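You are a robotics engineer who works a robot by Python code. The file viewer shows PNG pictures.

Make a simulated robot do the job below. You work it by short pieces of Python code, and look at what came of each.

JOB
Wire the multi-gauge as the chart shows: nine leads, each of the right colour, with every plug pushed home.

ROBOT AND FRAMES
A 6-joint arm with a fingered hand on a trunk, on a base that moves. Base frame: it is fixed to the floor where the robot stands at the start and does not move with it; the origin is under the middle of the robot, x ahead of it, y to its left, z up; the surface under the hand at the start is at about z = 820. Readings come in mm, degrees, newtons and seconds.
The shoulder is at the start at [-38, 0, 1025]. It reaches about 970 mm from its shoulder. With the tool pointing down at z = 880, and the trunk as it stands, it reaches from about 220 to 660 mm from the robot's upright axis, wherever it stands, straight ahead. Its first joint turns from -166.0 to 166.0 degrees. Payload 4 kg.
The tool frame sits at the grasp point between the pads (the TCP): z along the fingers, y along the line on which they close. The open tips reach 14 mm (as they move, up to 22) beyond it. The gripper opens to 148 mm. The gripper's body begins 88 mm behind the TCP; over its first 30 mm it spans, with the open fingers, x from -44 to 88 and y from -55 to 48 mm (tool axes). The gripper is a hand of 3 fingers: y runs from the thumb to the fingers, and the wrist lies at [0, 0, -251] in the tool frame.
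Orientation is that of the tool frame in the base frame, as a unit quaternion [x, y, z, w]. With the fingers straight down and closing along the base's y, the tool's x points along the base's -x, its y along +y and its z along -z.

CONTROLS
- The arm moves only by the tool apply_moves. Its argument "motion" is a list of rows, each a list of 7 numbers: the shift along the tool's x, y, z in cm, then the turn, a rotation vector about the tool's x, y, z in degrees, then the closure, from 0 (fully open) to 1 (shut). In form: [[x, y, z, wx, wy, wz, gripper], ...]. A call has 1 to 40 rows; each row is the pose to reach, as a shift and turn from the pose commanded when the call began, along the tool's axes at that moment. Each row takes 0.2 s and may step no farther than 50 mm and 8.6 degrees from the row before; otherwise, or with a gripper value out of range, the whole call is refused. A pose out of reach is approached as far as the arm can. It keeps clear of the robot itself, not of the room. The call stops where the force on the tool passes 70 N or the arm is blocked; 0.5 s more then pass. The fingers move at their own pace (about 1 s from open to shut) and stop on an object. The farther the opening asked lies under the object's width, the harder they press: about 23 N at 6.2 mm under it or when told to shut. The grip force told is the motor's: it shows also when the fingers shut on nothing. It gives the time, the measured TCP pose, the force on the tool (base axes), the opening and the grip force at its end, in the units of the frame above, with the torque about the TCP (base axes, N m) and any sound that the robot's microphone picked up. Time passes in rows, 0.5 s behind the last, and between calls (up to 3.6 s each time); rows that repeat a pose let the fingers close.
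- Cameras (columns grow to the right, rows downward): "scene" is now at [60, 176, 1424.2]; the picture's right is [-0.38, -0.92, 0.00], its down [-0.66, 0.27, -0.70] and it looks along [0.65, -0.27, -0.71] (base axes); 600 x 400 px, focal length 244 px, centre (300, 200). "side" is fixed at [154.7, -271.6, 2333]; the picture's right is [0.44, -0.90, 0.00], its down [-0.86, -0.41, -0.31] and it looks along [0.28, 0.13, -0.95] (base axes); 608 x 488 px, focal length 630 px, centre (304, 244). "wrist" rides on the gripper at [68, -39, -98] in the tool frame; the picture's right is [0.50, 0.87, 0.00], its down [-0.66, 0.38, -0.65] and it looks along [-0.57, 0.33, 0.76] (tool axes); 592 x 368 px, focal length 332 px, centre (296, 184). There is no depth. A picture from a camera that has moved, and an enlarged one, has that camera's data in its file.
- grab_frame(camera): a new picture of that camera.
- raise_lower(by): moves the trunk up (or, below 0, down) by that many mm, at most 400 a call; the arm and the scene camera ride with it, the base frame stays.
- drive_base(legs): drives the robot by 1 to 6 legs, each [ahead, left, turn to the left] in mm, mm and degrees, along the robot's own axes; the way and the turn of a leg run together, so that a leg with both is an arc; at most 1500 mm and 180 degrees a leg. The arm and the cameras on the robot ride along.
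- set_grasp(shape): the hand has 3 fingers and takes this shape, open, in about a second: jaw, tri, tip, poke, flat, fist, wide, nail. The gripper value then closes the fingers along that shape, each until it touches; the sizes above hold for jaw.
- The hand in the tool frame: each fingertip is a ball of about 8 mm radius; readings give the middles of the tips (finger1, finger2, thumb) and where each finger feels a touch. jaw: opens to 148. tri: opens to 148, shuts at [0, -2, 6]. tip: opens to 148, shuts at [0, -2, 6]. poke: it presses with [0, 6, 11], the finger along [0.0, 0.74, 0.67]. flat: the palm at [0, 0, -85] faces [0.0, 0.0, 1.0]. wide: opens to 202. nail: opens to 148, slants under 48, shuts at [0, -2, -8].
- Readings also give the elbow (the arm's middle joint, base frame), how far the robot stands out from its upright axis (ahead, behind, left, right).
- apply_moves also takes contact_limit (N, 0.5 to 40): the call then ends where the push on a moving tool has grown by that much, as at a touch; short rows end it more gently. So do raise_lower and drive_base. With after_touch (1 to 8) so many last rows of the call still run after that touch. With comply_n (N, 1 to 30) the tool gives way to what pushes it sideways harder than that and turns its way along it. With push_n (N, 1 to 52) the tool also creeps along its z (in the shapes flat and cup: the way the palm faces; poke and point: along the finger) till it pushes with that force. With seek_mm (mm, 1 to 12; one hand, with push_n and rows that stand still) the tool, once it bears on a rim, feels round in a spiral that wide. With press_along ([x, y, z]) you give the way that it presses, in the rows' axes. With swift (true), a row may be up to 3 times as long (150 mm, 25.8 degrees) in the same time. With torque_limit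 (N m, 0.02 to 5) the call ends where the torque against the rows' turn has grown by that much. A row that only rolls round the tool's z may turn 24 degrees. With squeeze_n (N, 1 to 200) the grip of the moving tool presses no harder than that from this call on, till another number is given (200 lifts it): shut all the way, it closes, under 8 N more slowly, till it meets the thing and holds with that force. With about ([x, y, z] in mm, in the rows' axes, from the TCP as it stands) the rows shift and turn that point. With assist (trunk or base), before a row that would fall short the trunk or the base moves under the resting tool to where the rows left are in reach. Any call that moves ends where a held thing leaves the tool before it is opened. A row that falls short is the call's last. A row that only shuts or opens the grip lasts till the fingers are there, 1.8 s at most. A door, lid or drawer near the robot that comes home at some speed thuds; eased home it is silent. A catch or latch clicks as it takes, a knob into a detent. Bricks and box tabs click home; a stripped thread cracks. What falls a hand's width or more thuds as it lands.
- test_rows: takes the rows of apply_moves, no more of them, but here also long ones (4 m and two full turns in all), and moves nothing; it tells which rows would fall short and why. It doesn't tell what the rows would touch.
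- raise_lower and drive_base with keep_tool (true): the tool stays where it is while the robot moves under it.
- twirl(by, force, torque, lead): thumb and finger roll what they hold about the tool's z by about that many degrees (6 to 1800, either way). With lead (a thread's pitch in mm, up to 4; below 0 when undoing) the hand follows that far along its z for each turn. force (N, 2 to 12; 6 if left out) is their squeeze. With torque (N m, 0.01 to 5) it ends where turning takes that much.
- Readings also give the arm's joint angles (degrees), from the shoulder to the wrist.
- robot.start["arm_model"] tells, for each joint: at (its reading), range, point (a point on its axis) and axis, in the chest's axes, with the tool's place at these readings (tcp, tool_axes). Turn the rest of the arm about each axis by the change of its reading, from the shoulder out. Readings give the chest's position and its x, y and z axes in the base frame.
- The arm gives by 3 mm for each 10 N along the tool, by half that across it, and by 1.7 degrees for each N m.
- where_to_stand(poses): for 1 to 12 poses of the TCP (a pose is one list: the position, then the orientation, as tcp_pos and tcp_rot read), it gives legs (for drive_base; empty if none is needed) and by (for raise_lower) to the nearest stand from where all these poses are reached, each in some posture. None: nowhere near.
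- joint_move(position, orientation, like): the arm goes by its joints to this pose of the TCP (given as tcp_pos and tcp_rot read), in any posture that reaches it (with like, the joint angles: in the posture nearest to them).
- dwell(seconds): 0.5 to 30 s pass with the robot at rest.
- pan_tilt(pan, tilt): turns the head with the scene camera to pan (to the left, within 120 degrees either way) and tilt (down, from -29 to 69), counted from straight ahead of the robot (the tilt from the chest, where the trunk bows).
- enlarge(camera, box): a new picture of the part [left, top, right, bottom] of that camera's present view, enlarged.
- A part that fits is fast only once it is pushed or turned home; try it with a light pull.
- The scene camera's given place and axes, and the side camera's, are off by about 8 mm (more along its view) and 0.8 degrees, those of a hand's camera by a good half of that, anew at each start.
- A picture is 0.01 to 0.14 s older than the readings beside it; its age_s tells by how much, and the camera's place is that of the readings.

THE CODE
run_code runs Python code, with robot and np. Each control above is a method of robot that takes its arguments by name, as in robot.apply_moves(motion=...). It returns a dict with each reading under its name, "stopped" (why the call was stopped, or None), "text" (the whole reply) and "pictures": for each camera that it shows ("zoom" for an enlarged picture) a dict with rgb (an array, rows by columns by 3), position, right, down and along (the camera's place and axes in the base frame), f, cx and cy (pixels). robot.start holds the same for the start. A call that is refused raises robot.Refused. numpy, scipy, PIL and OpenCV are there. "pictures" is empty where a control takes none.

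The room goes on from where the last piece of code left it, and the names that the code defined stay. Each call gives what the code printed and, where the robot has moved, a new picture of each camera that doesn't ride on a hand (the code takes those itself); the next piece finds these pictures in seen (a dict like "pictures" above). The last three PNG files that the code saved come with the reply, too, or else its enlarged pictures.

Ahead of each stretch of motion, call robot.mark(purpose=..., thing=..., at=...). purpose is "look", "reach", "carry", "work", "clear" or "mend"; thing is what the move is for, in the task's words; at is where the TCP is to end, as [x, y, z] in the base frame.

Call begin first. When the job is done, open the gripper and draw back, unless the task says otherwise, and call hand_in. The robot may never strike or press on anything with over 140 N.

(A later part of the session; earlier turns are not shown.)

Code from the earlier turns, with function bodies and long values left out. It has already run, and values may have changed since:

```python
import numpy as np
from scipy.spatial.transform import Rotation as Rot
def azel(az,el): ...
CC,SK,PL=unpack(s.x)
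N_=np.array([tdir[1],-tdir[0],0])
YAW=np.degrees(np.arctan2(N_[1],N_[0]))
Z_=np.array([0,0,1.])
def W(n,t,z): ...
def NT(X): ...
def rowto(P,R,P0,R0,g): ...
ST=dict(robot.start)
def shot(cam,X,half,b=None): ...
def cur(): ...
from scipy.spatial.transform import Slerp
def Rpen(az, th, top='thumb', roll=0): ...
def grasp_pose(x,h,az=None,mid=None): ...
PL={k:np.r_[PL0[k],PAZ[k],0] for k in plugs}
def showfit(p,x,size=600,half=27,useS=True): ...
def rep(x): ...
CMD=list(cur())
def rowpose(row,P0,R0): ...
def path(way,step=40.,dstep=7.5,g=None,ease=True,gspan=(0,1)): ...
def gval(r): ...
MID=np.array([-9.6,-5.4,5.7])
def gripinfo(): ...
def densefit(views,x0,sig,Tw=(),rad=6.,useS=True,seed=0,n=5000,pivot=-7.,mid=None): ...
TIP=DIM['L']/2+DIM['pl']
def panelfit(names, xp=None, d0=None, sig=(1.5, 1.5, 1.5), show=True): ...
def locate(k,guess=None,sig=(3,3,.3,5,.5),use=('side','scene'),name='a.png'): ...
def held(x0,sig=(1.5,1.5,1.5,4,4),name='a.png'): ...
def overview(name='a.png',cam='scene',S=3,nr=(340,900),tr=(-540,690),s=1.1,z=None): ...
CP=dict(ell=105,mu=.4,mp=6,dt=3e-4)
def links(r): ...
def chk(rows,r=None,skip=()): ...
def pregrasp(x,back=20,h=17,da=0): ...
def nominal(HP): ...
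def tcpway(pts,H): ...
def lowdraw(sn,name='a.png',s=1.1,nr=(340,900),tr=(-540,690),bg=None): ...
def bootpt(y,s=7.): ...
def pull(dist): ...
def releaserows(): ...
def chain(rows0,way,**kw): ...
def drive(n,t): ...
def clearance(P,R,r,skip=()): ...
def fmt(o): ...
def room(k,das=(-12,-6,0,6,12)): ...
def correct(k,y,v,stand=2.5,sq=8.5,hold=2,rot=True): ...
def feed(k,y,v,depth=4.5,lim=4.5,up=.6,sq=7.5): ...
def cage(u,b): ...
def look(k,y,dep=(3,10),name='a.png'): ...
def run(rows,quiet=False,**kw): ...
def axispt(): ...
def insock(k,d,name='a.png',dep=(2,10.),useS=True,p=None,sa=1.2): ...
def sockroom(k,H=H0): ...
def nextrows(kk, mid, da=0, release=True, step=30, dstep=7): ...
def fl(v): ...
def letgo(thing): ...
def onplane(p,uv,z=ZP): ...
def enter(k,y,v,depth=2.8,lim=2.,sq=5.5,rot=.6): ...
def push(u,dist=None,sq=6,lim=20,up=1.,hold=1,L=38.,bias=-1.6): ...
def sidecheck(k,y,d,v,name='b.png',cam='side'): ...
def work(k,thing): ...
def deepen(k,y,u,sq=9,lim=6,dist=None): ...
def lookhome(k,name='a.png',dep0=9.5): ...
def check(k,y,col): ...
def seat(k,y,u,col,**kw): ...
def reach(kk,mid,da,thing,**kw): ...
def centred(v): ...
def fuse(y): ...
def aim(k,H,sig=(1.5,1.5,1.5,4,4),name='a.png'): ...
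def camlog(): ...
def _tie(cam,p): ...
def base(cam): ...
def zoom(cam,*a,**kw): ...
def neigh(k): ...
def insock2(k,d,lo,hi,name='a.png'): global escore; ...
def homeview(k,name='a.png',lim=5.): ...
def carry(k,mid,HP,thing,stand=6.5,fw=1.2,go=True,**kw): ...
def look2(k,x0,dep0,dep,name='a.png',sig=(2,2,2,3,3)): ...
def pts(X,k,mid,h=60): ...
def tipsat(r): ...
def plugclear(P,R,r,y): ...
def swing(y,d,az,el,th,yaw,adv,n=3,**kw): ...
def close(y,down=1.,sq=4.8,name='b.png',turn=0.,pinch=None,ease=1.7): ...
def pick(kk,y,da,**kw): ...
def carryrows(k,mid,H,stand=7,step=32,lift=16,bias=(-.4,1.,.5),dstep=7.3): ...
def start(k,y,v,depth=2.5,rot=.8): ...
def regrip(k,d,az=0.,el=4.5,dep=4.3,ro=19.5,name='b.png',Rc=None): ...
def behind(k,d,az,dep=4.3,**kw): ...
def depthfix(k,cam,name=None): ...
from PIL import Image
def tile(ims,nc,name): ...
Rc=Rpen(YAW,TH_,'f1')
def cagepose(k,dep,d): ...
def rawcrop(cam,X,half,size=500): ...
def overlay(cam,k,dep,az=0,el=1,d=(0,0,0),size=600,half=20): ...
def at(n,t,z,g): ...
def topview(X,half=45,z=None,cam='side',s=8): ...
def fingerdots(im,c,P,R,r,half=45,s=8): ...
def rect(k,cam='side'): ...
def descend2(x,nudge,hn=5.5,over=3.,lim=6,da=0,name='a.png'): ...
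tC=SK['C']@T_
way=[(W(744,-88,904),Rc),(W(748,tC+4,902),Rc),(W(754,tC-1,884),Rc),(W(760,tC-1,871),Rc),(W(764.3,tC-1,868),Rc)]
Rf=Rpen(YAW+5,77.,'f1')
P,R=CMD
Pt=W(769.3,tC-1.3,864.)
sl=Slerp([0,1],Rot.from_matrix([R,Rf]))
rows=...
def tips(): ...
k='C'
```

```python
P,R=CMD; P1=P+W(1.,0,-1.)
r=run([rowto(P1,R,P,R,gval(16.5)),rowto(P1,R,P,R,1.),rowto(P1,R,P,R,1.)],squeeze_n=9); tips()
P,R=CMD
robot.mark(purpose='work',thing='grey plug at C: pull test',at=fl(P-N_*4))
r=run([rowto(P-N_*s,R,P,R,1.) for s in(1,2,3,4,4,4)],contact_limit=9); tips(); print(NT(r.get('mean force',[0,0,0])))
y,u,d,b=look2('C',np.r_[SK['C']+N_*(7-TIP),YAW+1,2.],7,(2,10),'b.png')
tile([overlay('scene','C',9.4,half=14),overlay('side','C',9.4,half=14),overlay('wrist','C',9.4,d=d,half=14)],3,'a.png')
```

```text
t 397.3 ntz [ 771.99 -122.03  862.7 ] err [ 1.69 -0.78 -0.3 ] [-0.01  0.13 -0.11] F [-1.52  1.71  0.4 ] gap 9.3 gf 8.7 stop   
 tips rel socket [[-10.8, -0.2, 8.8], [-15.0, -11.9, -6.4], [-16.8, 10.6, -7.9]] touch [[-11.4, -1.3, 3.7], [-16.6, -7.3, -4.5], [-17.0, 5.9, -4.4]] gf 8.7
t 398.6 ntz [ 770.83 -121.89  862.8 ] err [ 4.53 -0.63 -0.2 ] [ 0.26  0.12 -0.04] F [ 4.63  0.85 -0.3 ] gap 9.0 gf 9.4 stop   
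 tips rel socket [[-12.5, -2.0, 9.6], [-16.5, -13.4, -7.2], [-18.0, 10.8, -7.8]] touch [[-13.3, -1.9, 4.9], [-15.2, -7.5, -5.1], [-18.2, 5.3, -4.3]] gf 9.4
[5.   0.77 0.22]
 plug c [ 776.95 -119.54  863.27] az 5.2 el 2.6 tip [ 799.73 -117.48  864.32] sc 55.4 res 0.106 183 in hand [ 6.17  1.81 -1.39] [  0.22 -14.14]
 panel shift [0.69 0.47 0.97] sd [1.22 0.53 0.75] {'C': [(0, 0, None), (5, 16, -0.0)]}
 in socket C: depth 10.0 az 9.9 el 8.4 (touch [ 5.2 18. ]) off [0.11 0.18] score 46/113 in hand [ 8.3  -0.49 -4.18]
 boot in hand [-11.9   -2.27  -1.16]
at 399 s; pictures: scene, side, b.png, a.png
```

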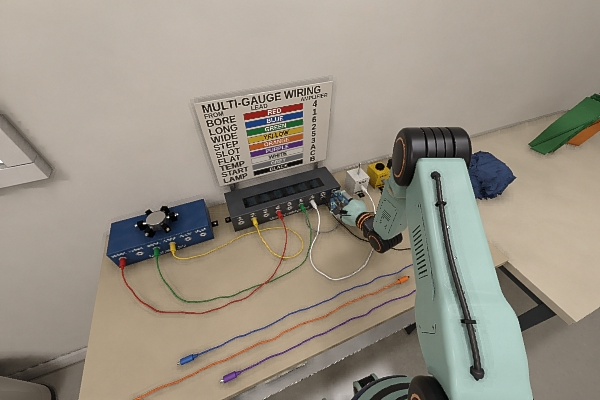

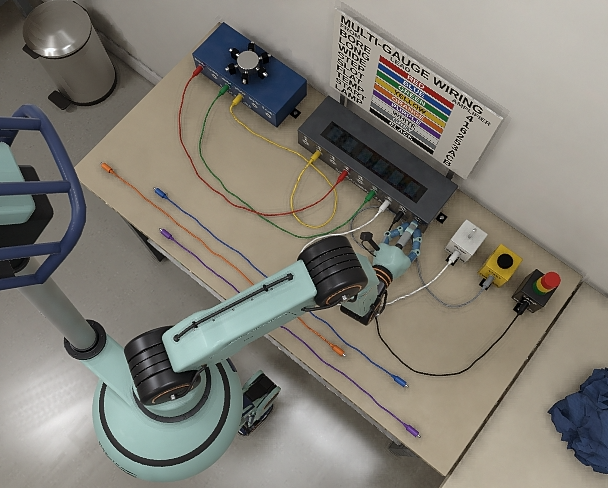

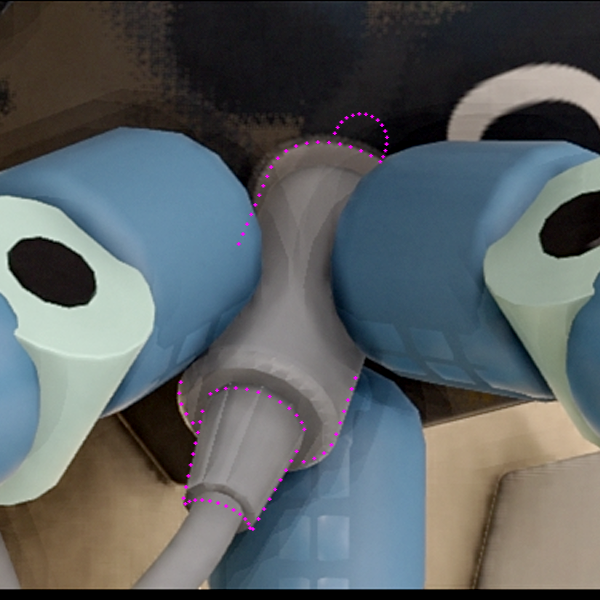

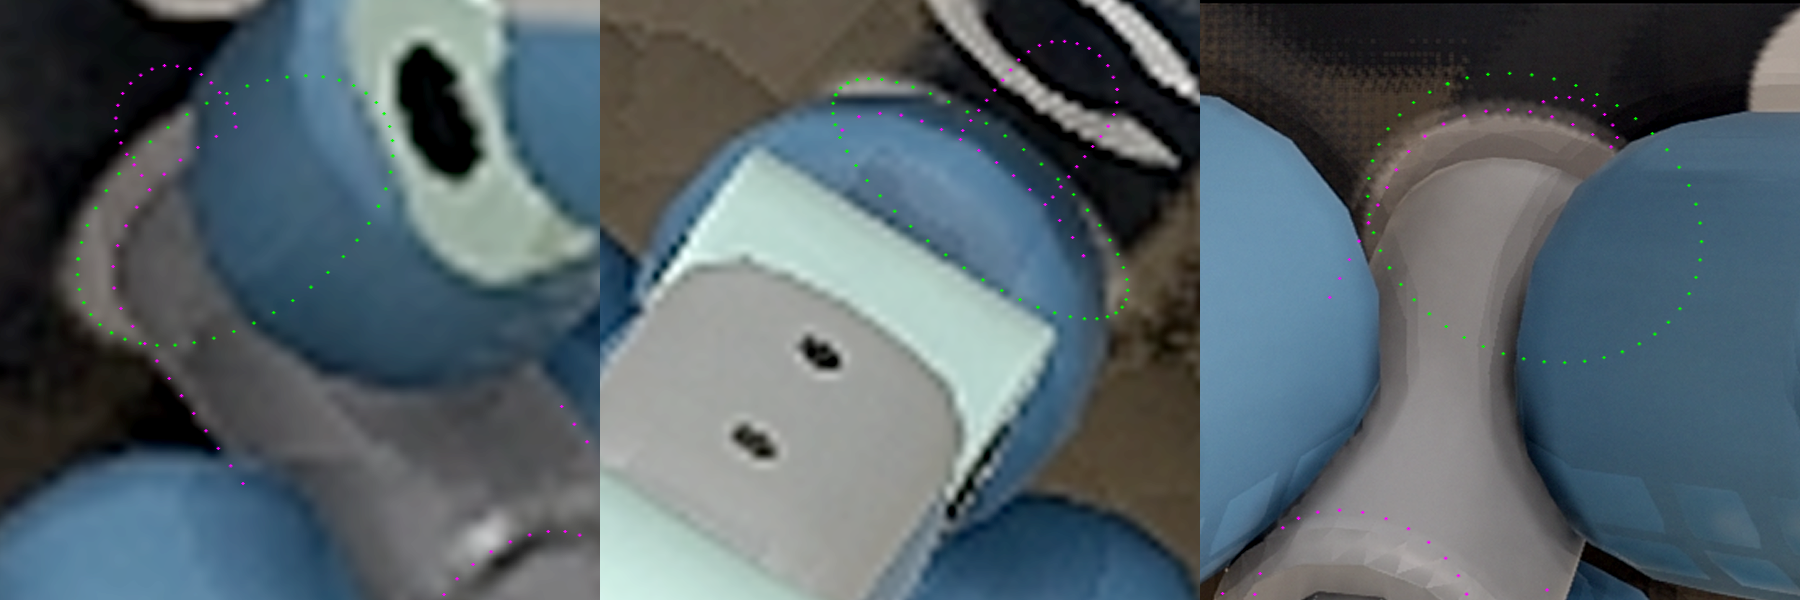

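```python
P,R=CMD
robot.mark(purpose='mend',thing='grey plug at C: draw it out to seat it again',at=fl(P-N_*6))
r=run([rowto(P-N_*s,R,P,R,1.) for s in(1.2,2.4,3.6,4.8,6,6,6)],contact_limit=12,squeeze_n=14); tips(); print(NT(r.get('mean force',[0,0,0])),r.get('heard'))
tile([overlay('scene','C',9.4,half=16),overlay('side','C',9.4,half=16),rawcrop('wrist',SK['C']-N_*12,24,600)],3,'a.png')
```

```text
t 400.2 ntz [ 762.87 -121.64  863.3 ] err [ 2.57 -0.39  0.3 ] [ 0.25  0.07 -0.19] F [ 0.55 -0.18 -0.1 ] gap 9.7 gf 13.4 stop   pop
 tips rel socket [[-20.4, -1.8, 10.1], [-23.3, -12.5, -5.5], [-25.7, 10.6, -6.5]] touch [[-21.3, -1.8, 4.8], [-24.6, -8.0, -4.1], [-25.4, 5.2, -3.8]] gf 13.4
[ 0.62 -0.1   0.05] pop
at 400 s; pictures: scene, side, a.png
```

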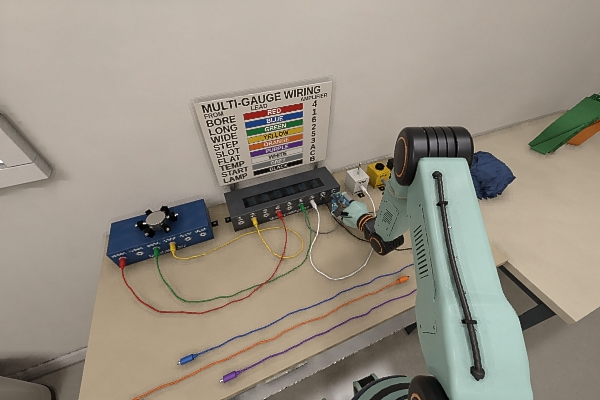

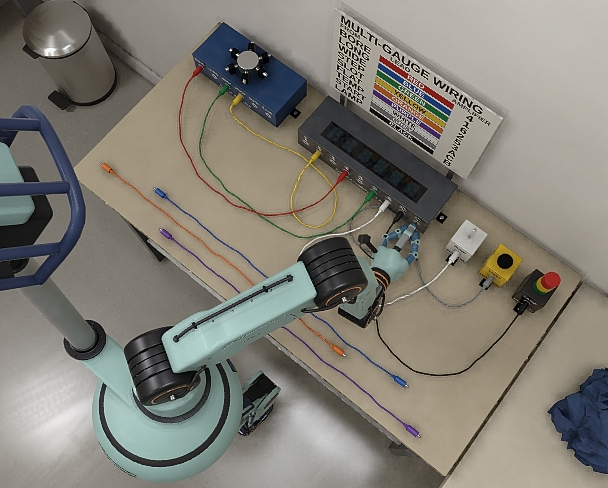

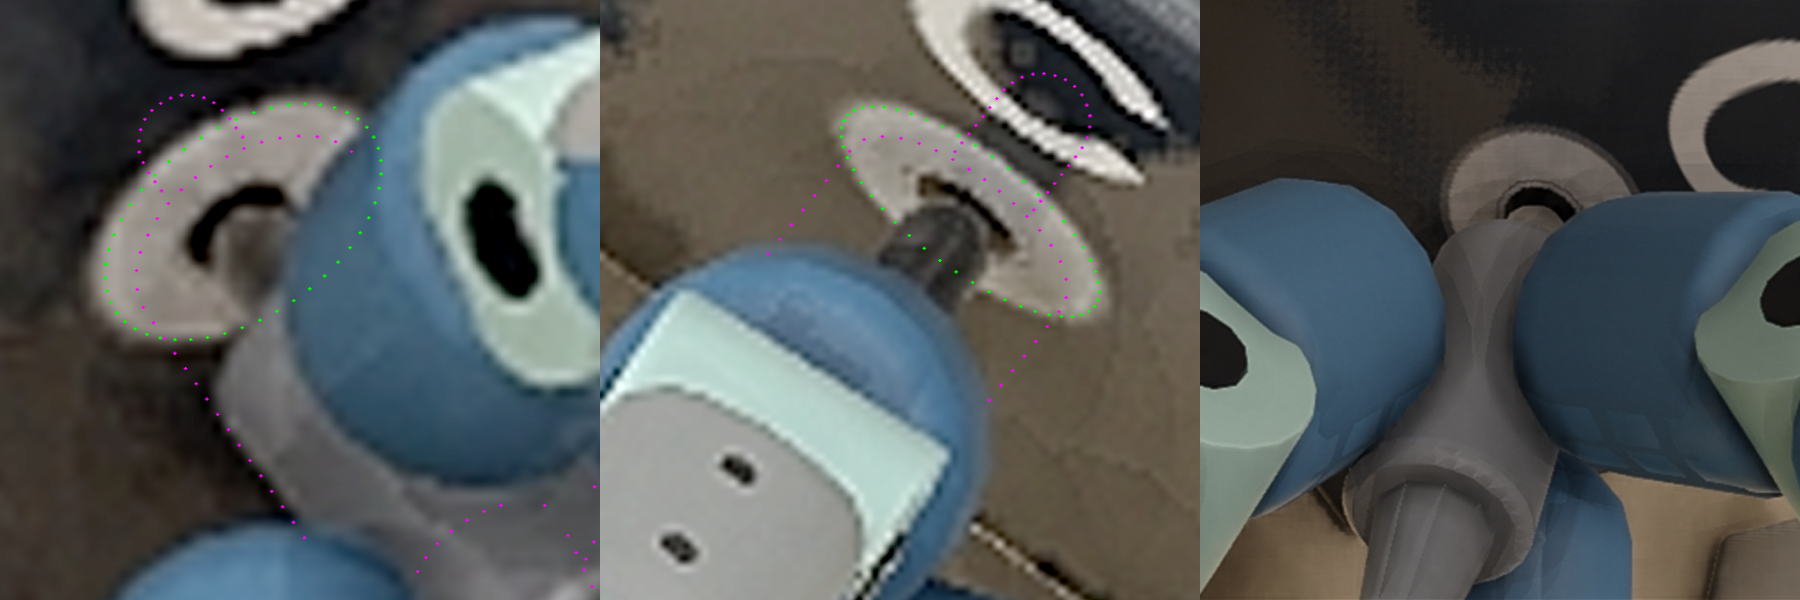

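```python
x0=np.r_[SK['C']+N_*(.5-TIP),YAW+2,0.]
y=held(x0,(1.5,1.5,1.5,4,4),'a.png')
d=panelfit(['C'],y,d0=np.array([-.5,.3,-.3]),sig=(.8,.8,.8))
y2,u=insock('C',d,'b.png',dep=(-1,4))
for c in('scene','side'):
    p=shot(c,SK['C']-N_*18,28); x,sc,q=densefit([p],np.r_[SK['C']+N_*(u[0]-TIP),YAW+u[1],u[2]],(1,1,.5,3,3),pivot=20); print(c,rep(x),sc,q)
    if c=='scene': i1=showfit(p,x,600,26)
    else: i2=showfit(p,x,600,26)
tile([i1,i2],2,'c.png')
```

```text
plug c [ 769.69 -121.85  861.98] az 3.0 el -0.1 tip [ 792.56 -120.65  861.92] sc 68.4 res 0.048 175 in hand [ 6.09 -0.79 -3.24] [ -1.79 -16.82]
 panel shift [ 0.14 -0.48  0.33] sd [0.56 0.24 0.3 ] {'C': [(37, 39, 0.01), (42, 44, -0.02)]}
 in socket C: depth 1.8 az 5.4 el 2.8 (touch [2.1 9.7]) off [-0.33 -0.08] score 47/104 in hand [ 7.05 -1.78 -4.36]
scene c [ 770.27 -120.64  862.04] az 5.1 el 2.3 tip [ 793.06 -118.6   862.98] 57.5 [[(23, 58), (22, 35), (27, 27), (4, 12), (9, 12)]]
side c [ 770.37 -120.63  862.42] az 2.7 el 1.4 tip [ 793.24 -119.55  862.97] 35.2 [[(26, 28), (31, 45), (0, 0), (0, 0), (0, 0)]]
at 400 s; pictures: a.png, b.png, c.png
```

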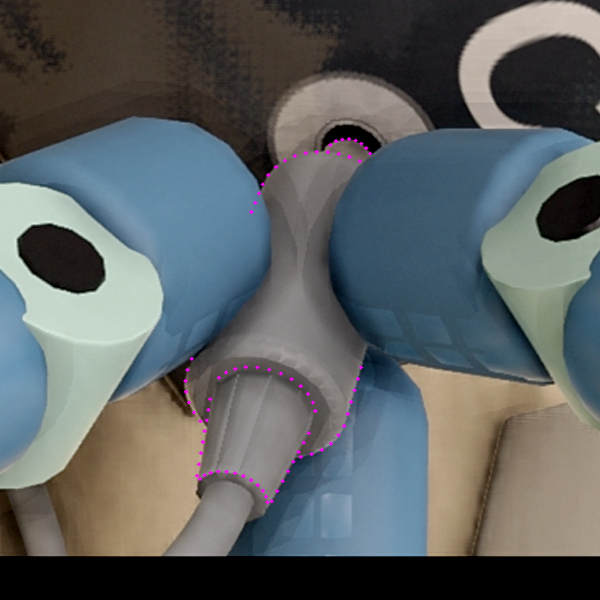

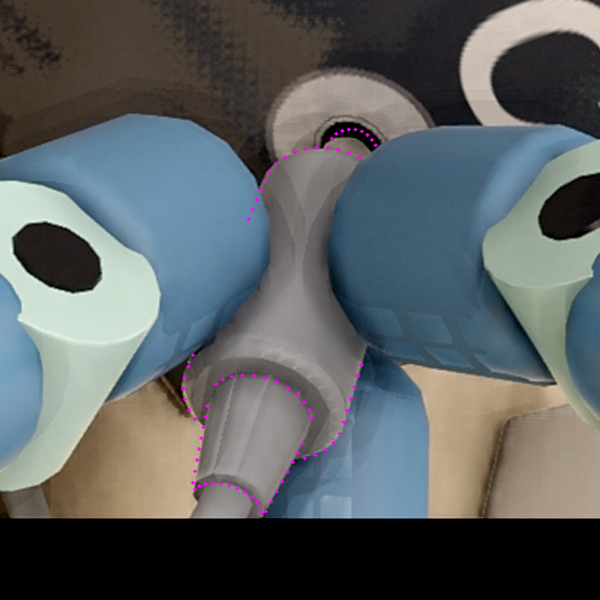

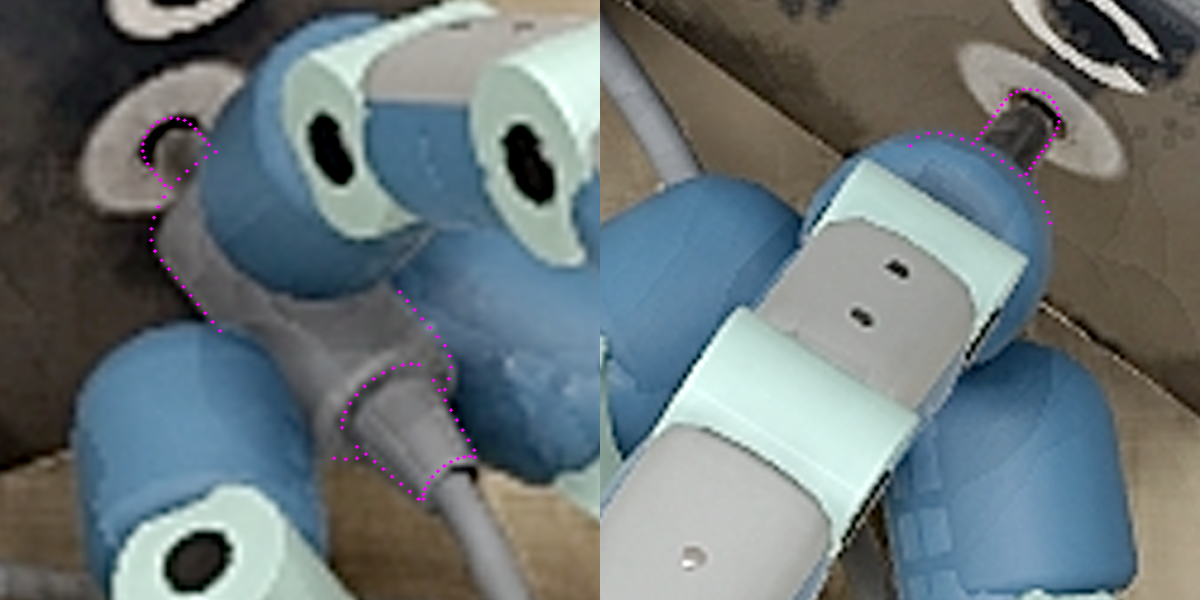

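```python
P,R=CMD; tipw=y[:3]+azel(*y[3:])*TIP+(P-cur()[0])
def pz(s,f):
    Q=Rot.from_rotvec(Z_*np.radians(-3.)*f).as_matrix()
    return rowto(tipw+W(s,.2*f,.3*f)+Q@(P-tipw),Q@R,P,R,1.)
rows=[pz(.8,.5),pz(2,1)]+[pz(s,1) for s in(3.6,5.4,7.2,9,10.8,12.6,14,15,15)]
robot.mark(purpose='work',thing='grey plug at C: press home',at=fl(rowpose(rows[-1],P,R)[0]))
r=run(rows,contact_limit=18,squeeze_n=14); tips(); print(r.get('heard'))
tile([overlay('scene','C',9.4,half=16),overlay('side','C',9.4,half=16),rawcrop('wrist',SK['C']-N_*8,20,600)],3,'a.png')
```

```text
t 402.9 ntz [ 771.35 -120.13  863.5 ] err [-3.94 -0.62  0.2 ] [ 0.07  0.2  -0.18] F [-9.78 -0.28  0.  ] gap 10.6 gf 13.7 stop   snap
 tips rel socket [[-13.9, -0.8, 9.2], [-16.4, -10.2, -6.1], [-16.6, 11.9, -6.4]] touch [[-13.7, -1.2, 5.0], [-16.3, -6.4, -4.0], [-16.4, 6.7, -2.9]] gf 13.7
snap
at 403 s; pictures: scene, side, a.png
```

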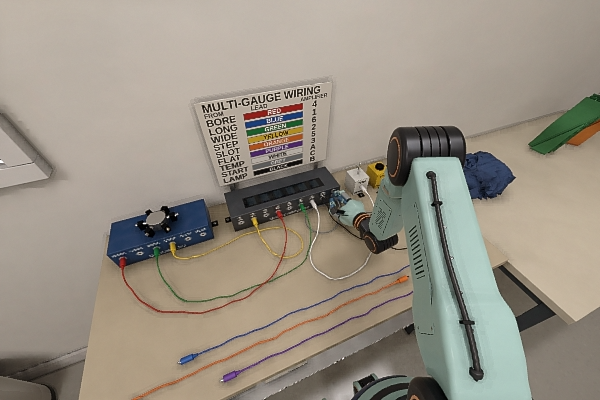

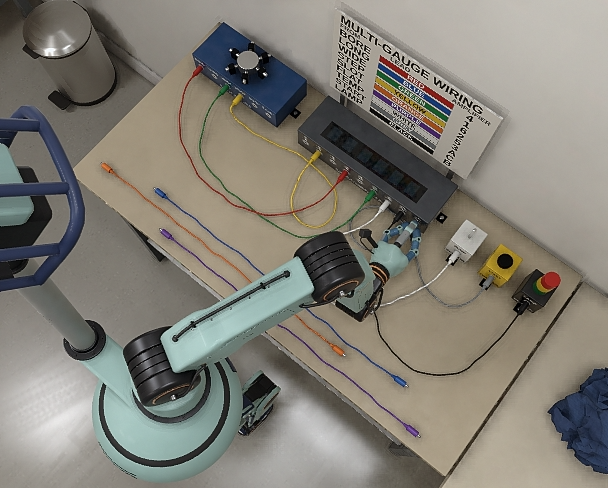

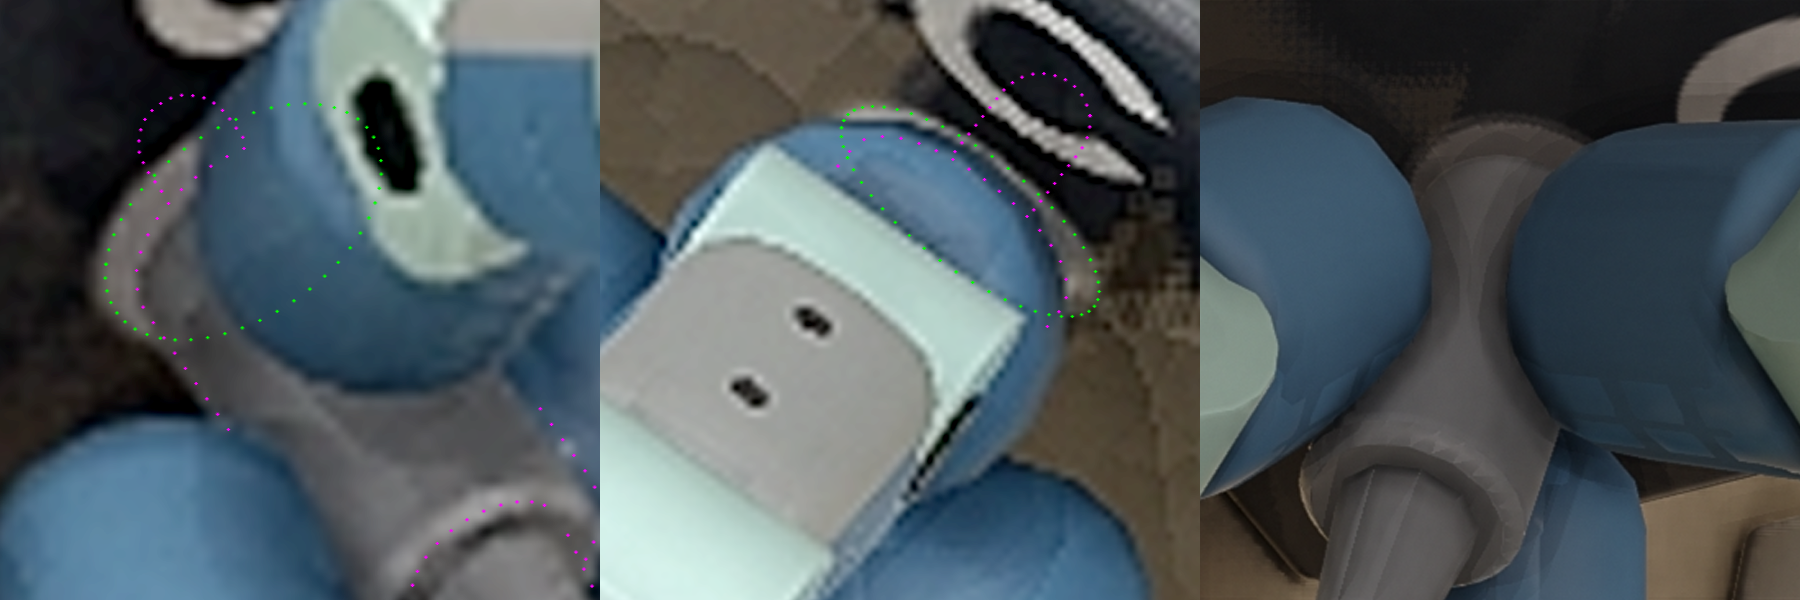

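```python
P,R=CMD
robot.mark(purpose='work',thing='grey plug at C: light pull',at=fl(P-N_*7.6))
r=run([rowto(P-N_*s,R,P,R,1.) for s in(2.5,5,6.8,7.6,7.6,7.6)],squeeze_n=12); print(NT(r['mean force']),r.get('heard'))
P,R=CMD; R2=Rpen(YAW+3,68.,'f1')
rows=[rowto(P+W(1.5,0,0),R,P,R,gval(17.5)),rowto(P+W(0,0,1),R,P,R,gval(20.5)),rowto(P+W(-6,0,9),Rpen(YAW+2,73.,'f1'),P,R,gval(21.5)),rowto(P+W(-18,0,24),Rpen(YAW+1,66.,'f1'),P,R,gval(21.5)),rowto(P+W(-36,2,38),Rc,P,R,gval(21.5))]
chk(rows)
robot.mark(purpose='clear',thing='grey plug at C',at=fl(rowpose(rows[-1],P,R)[0]))
r=run(rows)
tile([overlay('scene','C',9.4,half=14),overlay('side','C',9.4,half=14),overlay('side','B',9.4,half=14)],3,'a.png')
y,u,d,b=look2('C',np.r_[SK['C']+N_*(9-TIP),YAW,2.],9,(5,10),'b.png')
```

```text
t 404.2 ntz [ 770.17 -119.47  864.1 ] err [2.49 0.03 0.8 ] [0.14 0.01 0.04] F [ 1.16 -1.48  0.4 ] gap 9.1 gf 12.3 stop   
[ 1.48 -1.04  0.39] None
5 rows; clearance {'amp': (4.3, 0, 0), 'plugC': (2.0, 21, 0), 'plugB': (6.4, 46, 2), 'table': (14.8, 35, 0)} | every row is in reach
t 405.7 ntz [ 732.3  -118.44  900.6 ] err [ 0.61 -0.94 -0.7 ] [ 0.3  -0.07  0.13] F [ 0.63 -0.06  0.  ] gap 27.0 gf 0.2 stop   
 plug c [ 779.16 -119.37  860.86] az -2.5 el -2.2 tip [ 802.02 -120.35  860.  ] sc 92.1 res 0.028 247 in hand [ 46.8   -1.24 -39.79] [-2.61 -2.21]
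 panel shift [0.36 0.68 0.18] sd [0.65 0.33 0.61] {'C': [(0, 0, None), (46, 48, 0.01)]}
 in socket C: depth 8.0 az -2.9 el -2.2 (touch [0. 2.]) off [ 0.06 -0.12] score 83/129 in hand [ 44.97  -0.31 -38.05]
 boot in hand [ 24.51   0.79 -37.23]
at 406 s; pictures: scene, side, a.png, b.png
```

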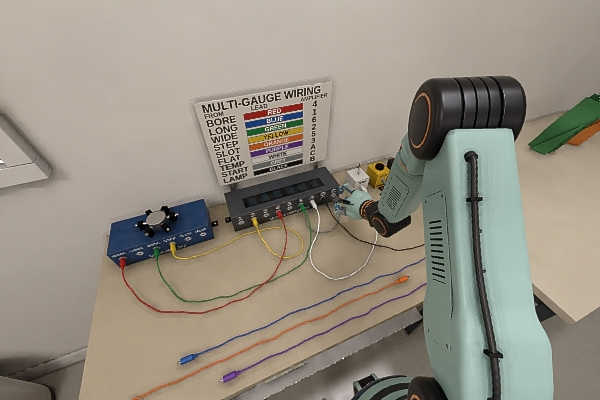

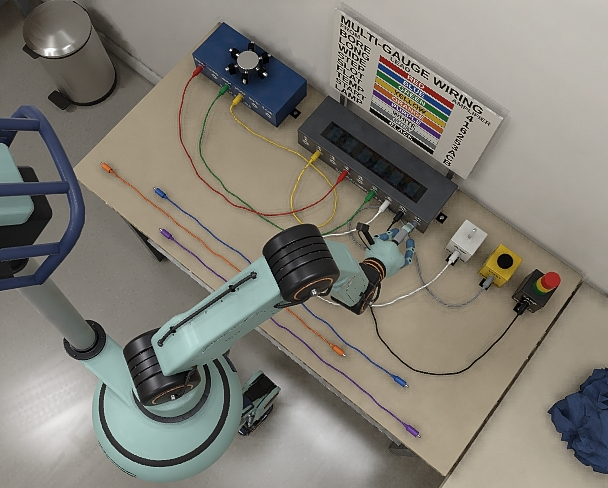

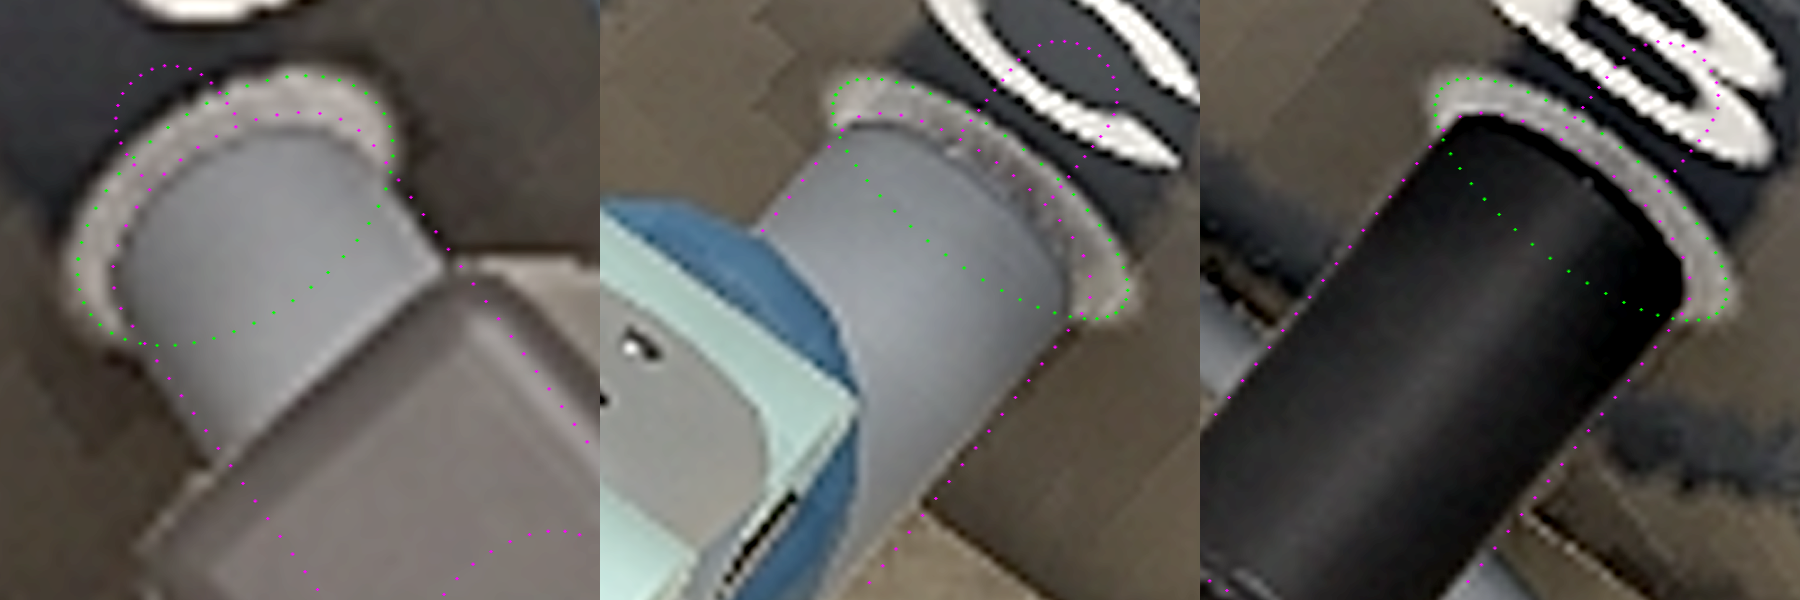

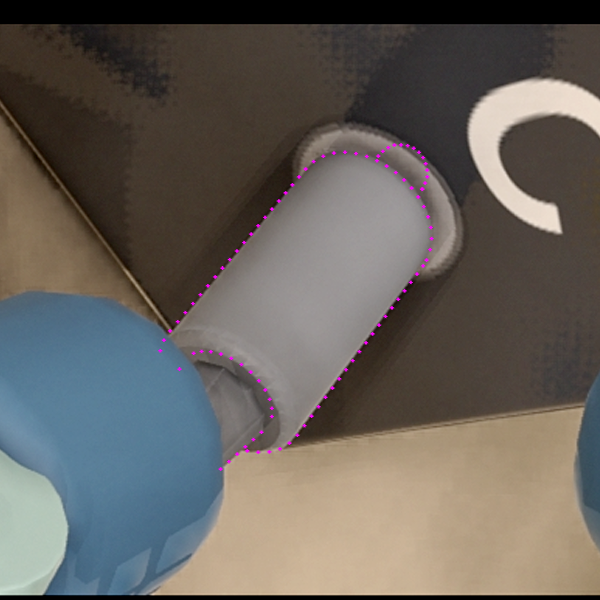

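```python
k='LONG'; kk='blueL'
locate(kk,use=('side','scene'),name=None)
sockroom(k)
im,c=topview(PL[kk][:3]); Image.fromarray(fingerdots(im,c,*grasp_pose(PL[kk],.5,az=PL[kk][3]-3,mid=MID),21.5)).save('b.png')
m=overview('a.png','side',S=3)
print(CP)
```

```text
side blueL c [459.15 444.37 828.65] az 89.7 el 0.3 tip [459.26 467.27 828.76] 0.66
scene blueL c [459.4  443.71 828.66] az 89.6 el -0.0 tip [459.55 466.61 828.64] 0.64
-10 feed {'jig': (4.7, 0), 'plugWIDE': (11.9, 27), 'plugBORE': (3.5, 50), 'table': (30.2, 27)} open {'jig': (2.6, 0), 'plugWIDE': (10.9, 26), 'plugBORE': (1.7, 50), 'table': (28.9, 21)}
0 feed {'jig': (4.7, 0), 'plugWIDE': (5.4, 27), 'plugBORE': (10.5, 50), 'table': (30.2, 27)} open {'jig': (2.6, 0), 'plugWIDE': (3.8, 27), 'plugBORE': (8.9, 48), 'table': (28.9, 21)}
10 feed {'jig': (4.8, 0), 'plugWIDE': (-1.3, 29), 'table': (30.2, 27)} open {'jig': (2.8, 0), 'plugWIDE': (-2.7, 27), 'plugBORE': (13.8, 43), 'table': (28.9, 21)}
cage {'table': (20.8, 21)} home {'jig': (13.5, 0), 'plugWIDE': (10.6, 27), 'plugBORE': (14.9, 48), 'table': (27.7, 27)}
{'ell': 105, 'mu': 0.4, 'mp': 6, 'dt': 0.0003}
at 406 s; pictures: b.png, a.png
```

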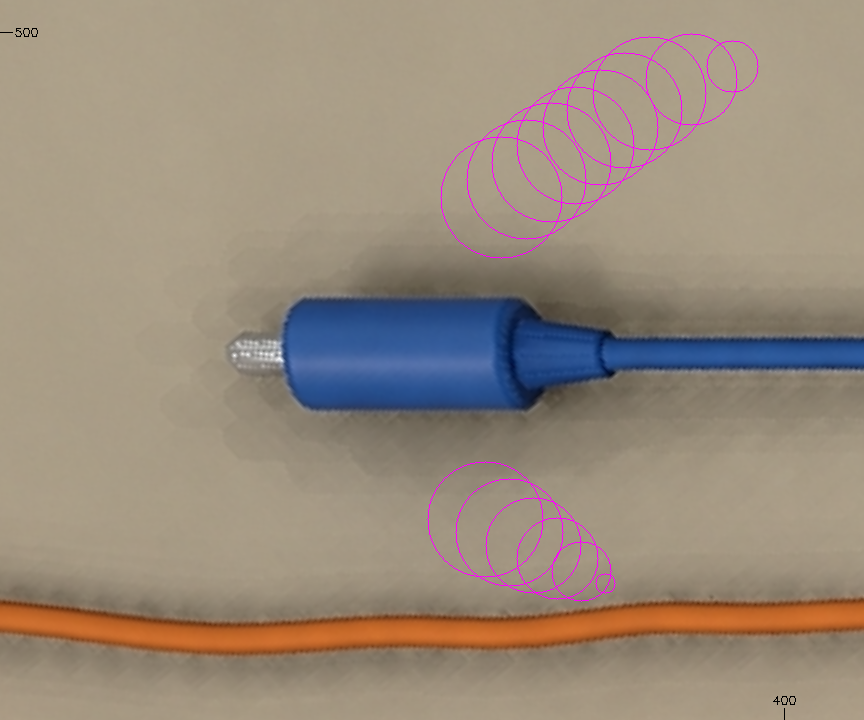

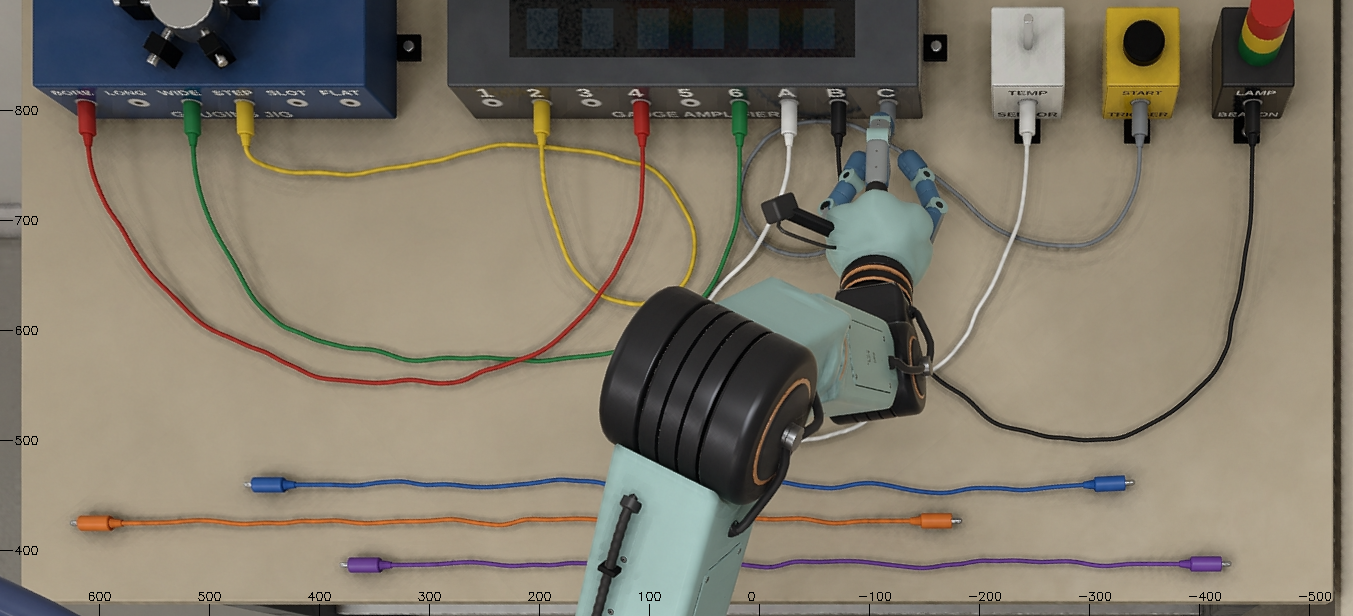

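```python
mid=[(712,-80,98,8),(655,60,98,42),(560,250,80,76)]
y=reach(kk,mid,-3,'blue lead, left plug',step=46,dstep=7.5)
tile([rect(k_) for k_ in('C','START','B','A')],2,'b.png')
```

```text
18 rows; clearance {'table': (14.7, 21, 17)} | every row is in reach
t 409.6 ntz [459.36 420.14 858.  ] err [ 1.47  1.16 -0.06] [0.09 0.05 0.09] F [-0.13  0.59 -0.4 ] gap 27.2 gf 0.1 stop   
 table blueL c [458.69 446.36 827.09] az 90.7 el 1.5 tip [458.42 469.25 827.71] moved [-0.47  1.99 -1.56] 0.9 sc 85.0 res 0.043 212
at 410 s; pictures: scene, side, a.png, b.png
```

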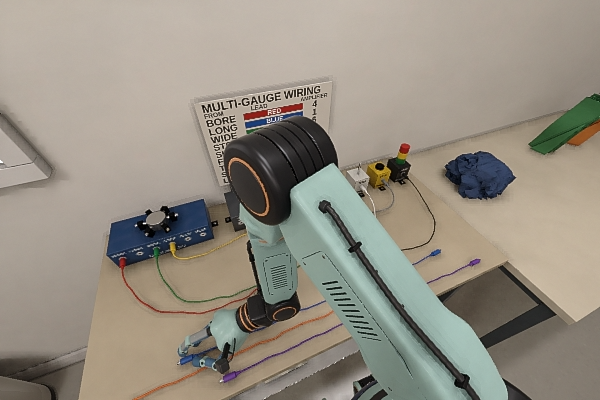

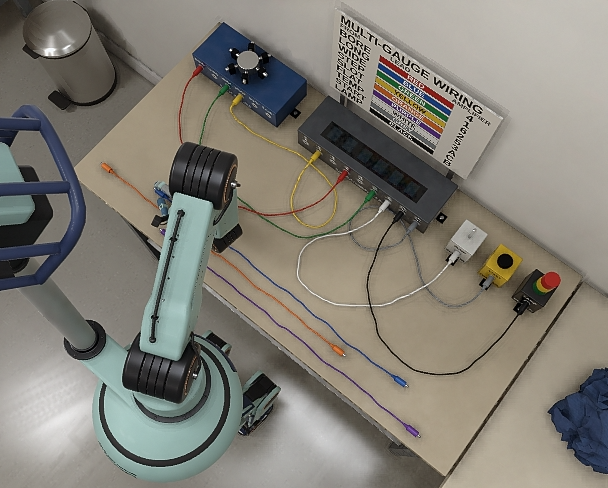

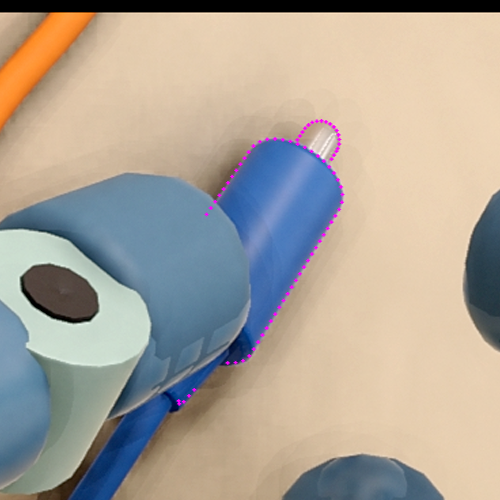

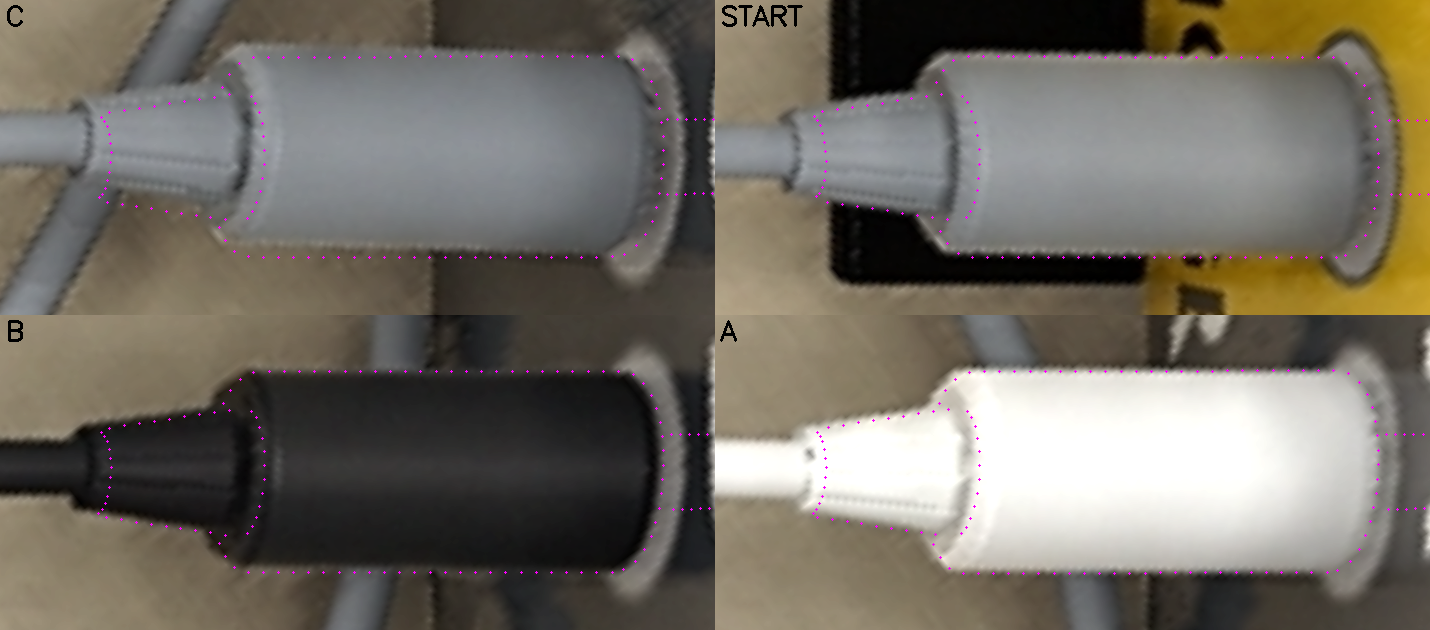

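```python
HP=pick(kk,y,-3)
mid=[(470,488,42,84),(560,530,64,64),(665,538,74,30),(742,545,58,2)]
rows,H,_=carry(k,mid,HP,'blue lead, left plug to LONG',go=False,step=36,bias=(-.7,2,.8))
```

```text
t 411.5 ntz [458.54 439.54 840.3 ] err [ 1.35 -0.24  2.62] [ 0.3   0.16 -0.18] F [0.09 1.87 4.6 ] gap 26.5 gf 0.1 stop   
 tips(fw,left,up) [[15.5, 0.4, 15.0], [0.1, -19.0, -11.0], [-0.6, 17.7, -11.1]] sep 36.7 touch [None, [-16.4, -33.3, -20.4], [4.8, 16.2, -20.7]] gf 0.1
 at table c [458.3  444.08 829.42] az 90.6 el 0.7 tip [458.07 466.98 829.69] sc 112.6 0.045 295 in hand [  4.48   0.41 -10.9 ] [3.09 0.36]
 above axis [-0.1 -0.1] shift 0.7 -0.5
t 412.9 ntz [457.97 435.72 837.1 ] err [ 1.59 -1.81  1.87] [ 0.22  0.12 -0.32] F [-2.   1.6  4.8] gap 21.0 gf 4.4 stop   
 tips(fw,left,up) [[8.6, -0.2, 8.4], [0.5, -13.8, -6.4], [-0.2, 12.2, -8.1]] sep 26.0 touch [None, [0.4, -7.2, -7.2], [2.2, 10.3, -13.3]] gf 4.4
 plug c [458.36 441.03 829.53] az 93.0 el 0.9 tip [457.18 463.9  829.87] sc 83.0 res 0.038 222 in hand [ 5.3  -0.16 -7.59] [5.62 0.63]
19 rows; clearance {'table': (-4.0, 27, 0), 'plugBORE': (12.6, 48, 18)} | every row is in reach
not run
at 413 s; pictures: scene, side, a.png, b.png
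```

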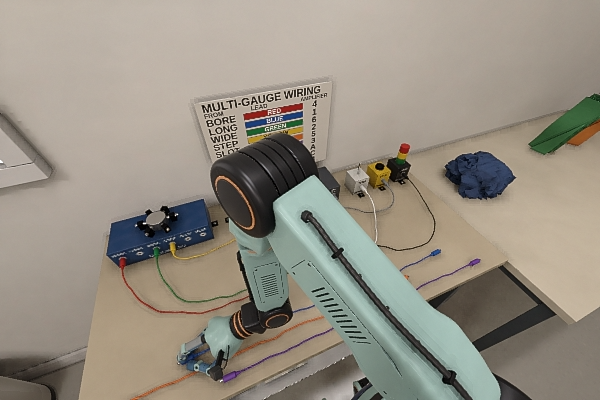

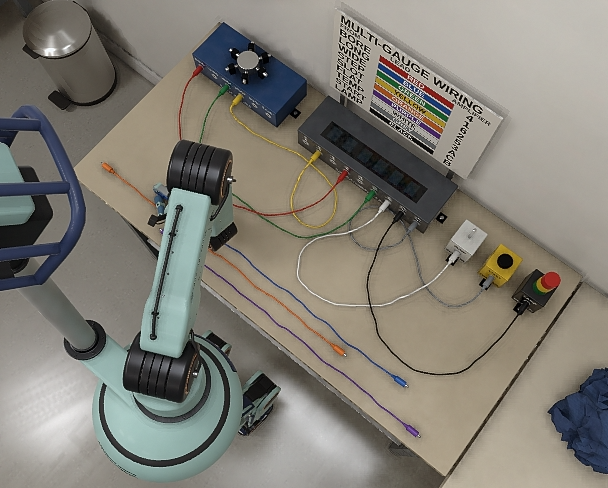

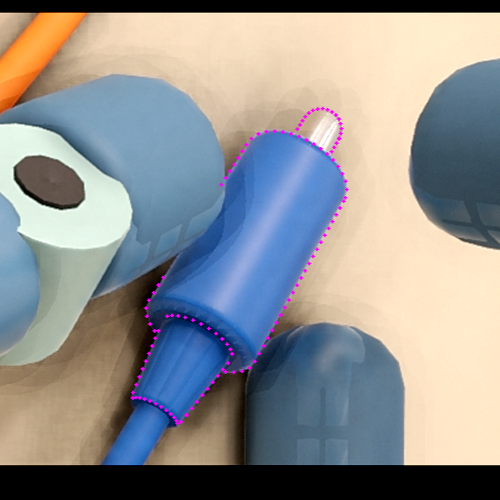

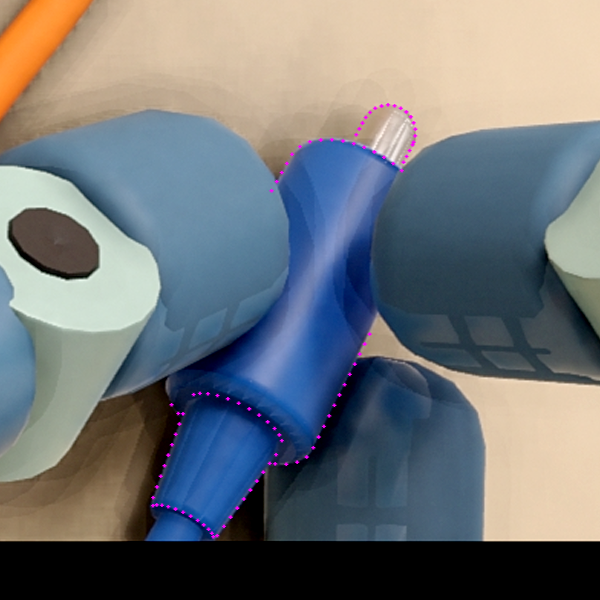

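```python
y,d,v=carry(k,mid,HP,'blue lead, left plug to LONG',step=36,bias=(-.7,2,.8))
```

```text
19 rows; clearance {'table': (-4.0, 27, 0), 'plugBORE': (12.6, 48, 18)} | every row is in reach
t 417.3 ntz [758.02 546.31 872.  ] err [ 2.14 -1.62 -1.06] [0.16 0.09 0.17] F [-0.48  0.3   0.1 ] gap 14.1 gf 2.8 stop   
 tips(fw,left,up) [[8.1, -0.1, 6.6], [0.9, -11.5, -8.0], [2.0, 13.9, -9.2]] sep 25.4 touch [None, [1.2, -7.1, -9.7], [2.2, 6.9, -10.3]] gf 2.8
 plug c [765.38 545.12 861.44] az 0.2 el 5.8 tip [788.16 545.21 863.77] sc 81.2 res 0.041 230 in hand [  7.97  -0.57 -10.16] [5.11 8.74]
 panel shift [ 0.69  0.44 -0.94] sd [0.32 0.27 0.37] {'LONG': [(69, 79, 0.04), (74, 78, -0.02)]}
 fingers say [0.8 0.7] shift along sight -0.8
 to go [ 4.76 -0.79 -3.34]
 side: sock 0.92 plug 97.3 226 v [ 4.25  0.37 -2.92] joint [ 4.01 -0.1  -2.49] misfit [0.03 0.19 0.11]
at 417 s; pictures: scene, side, a.png, b.png
```

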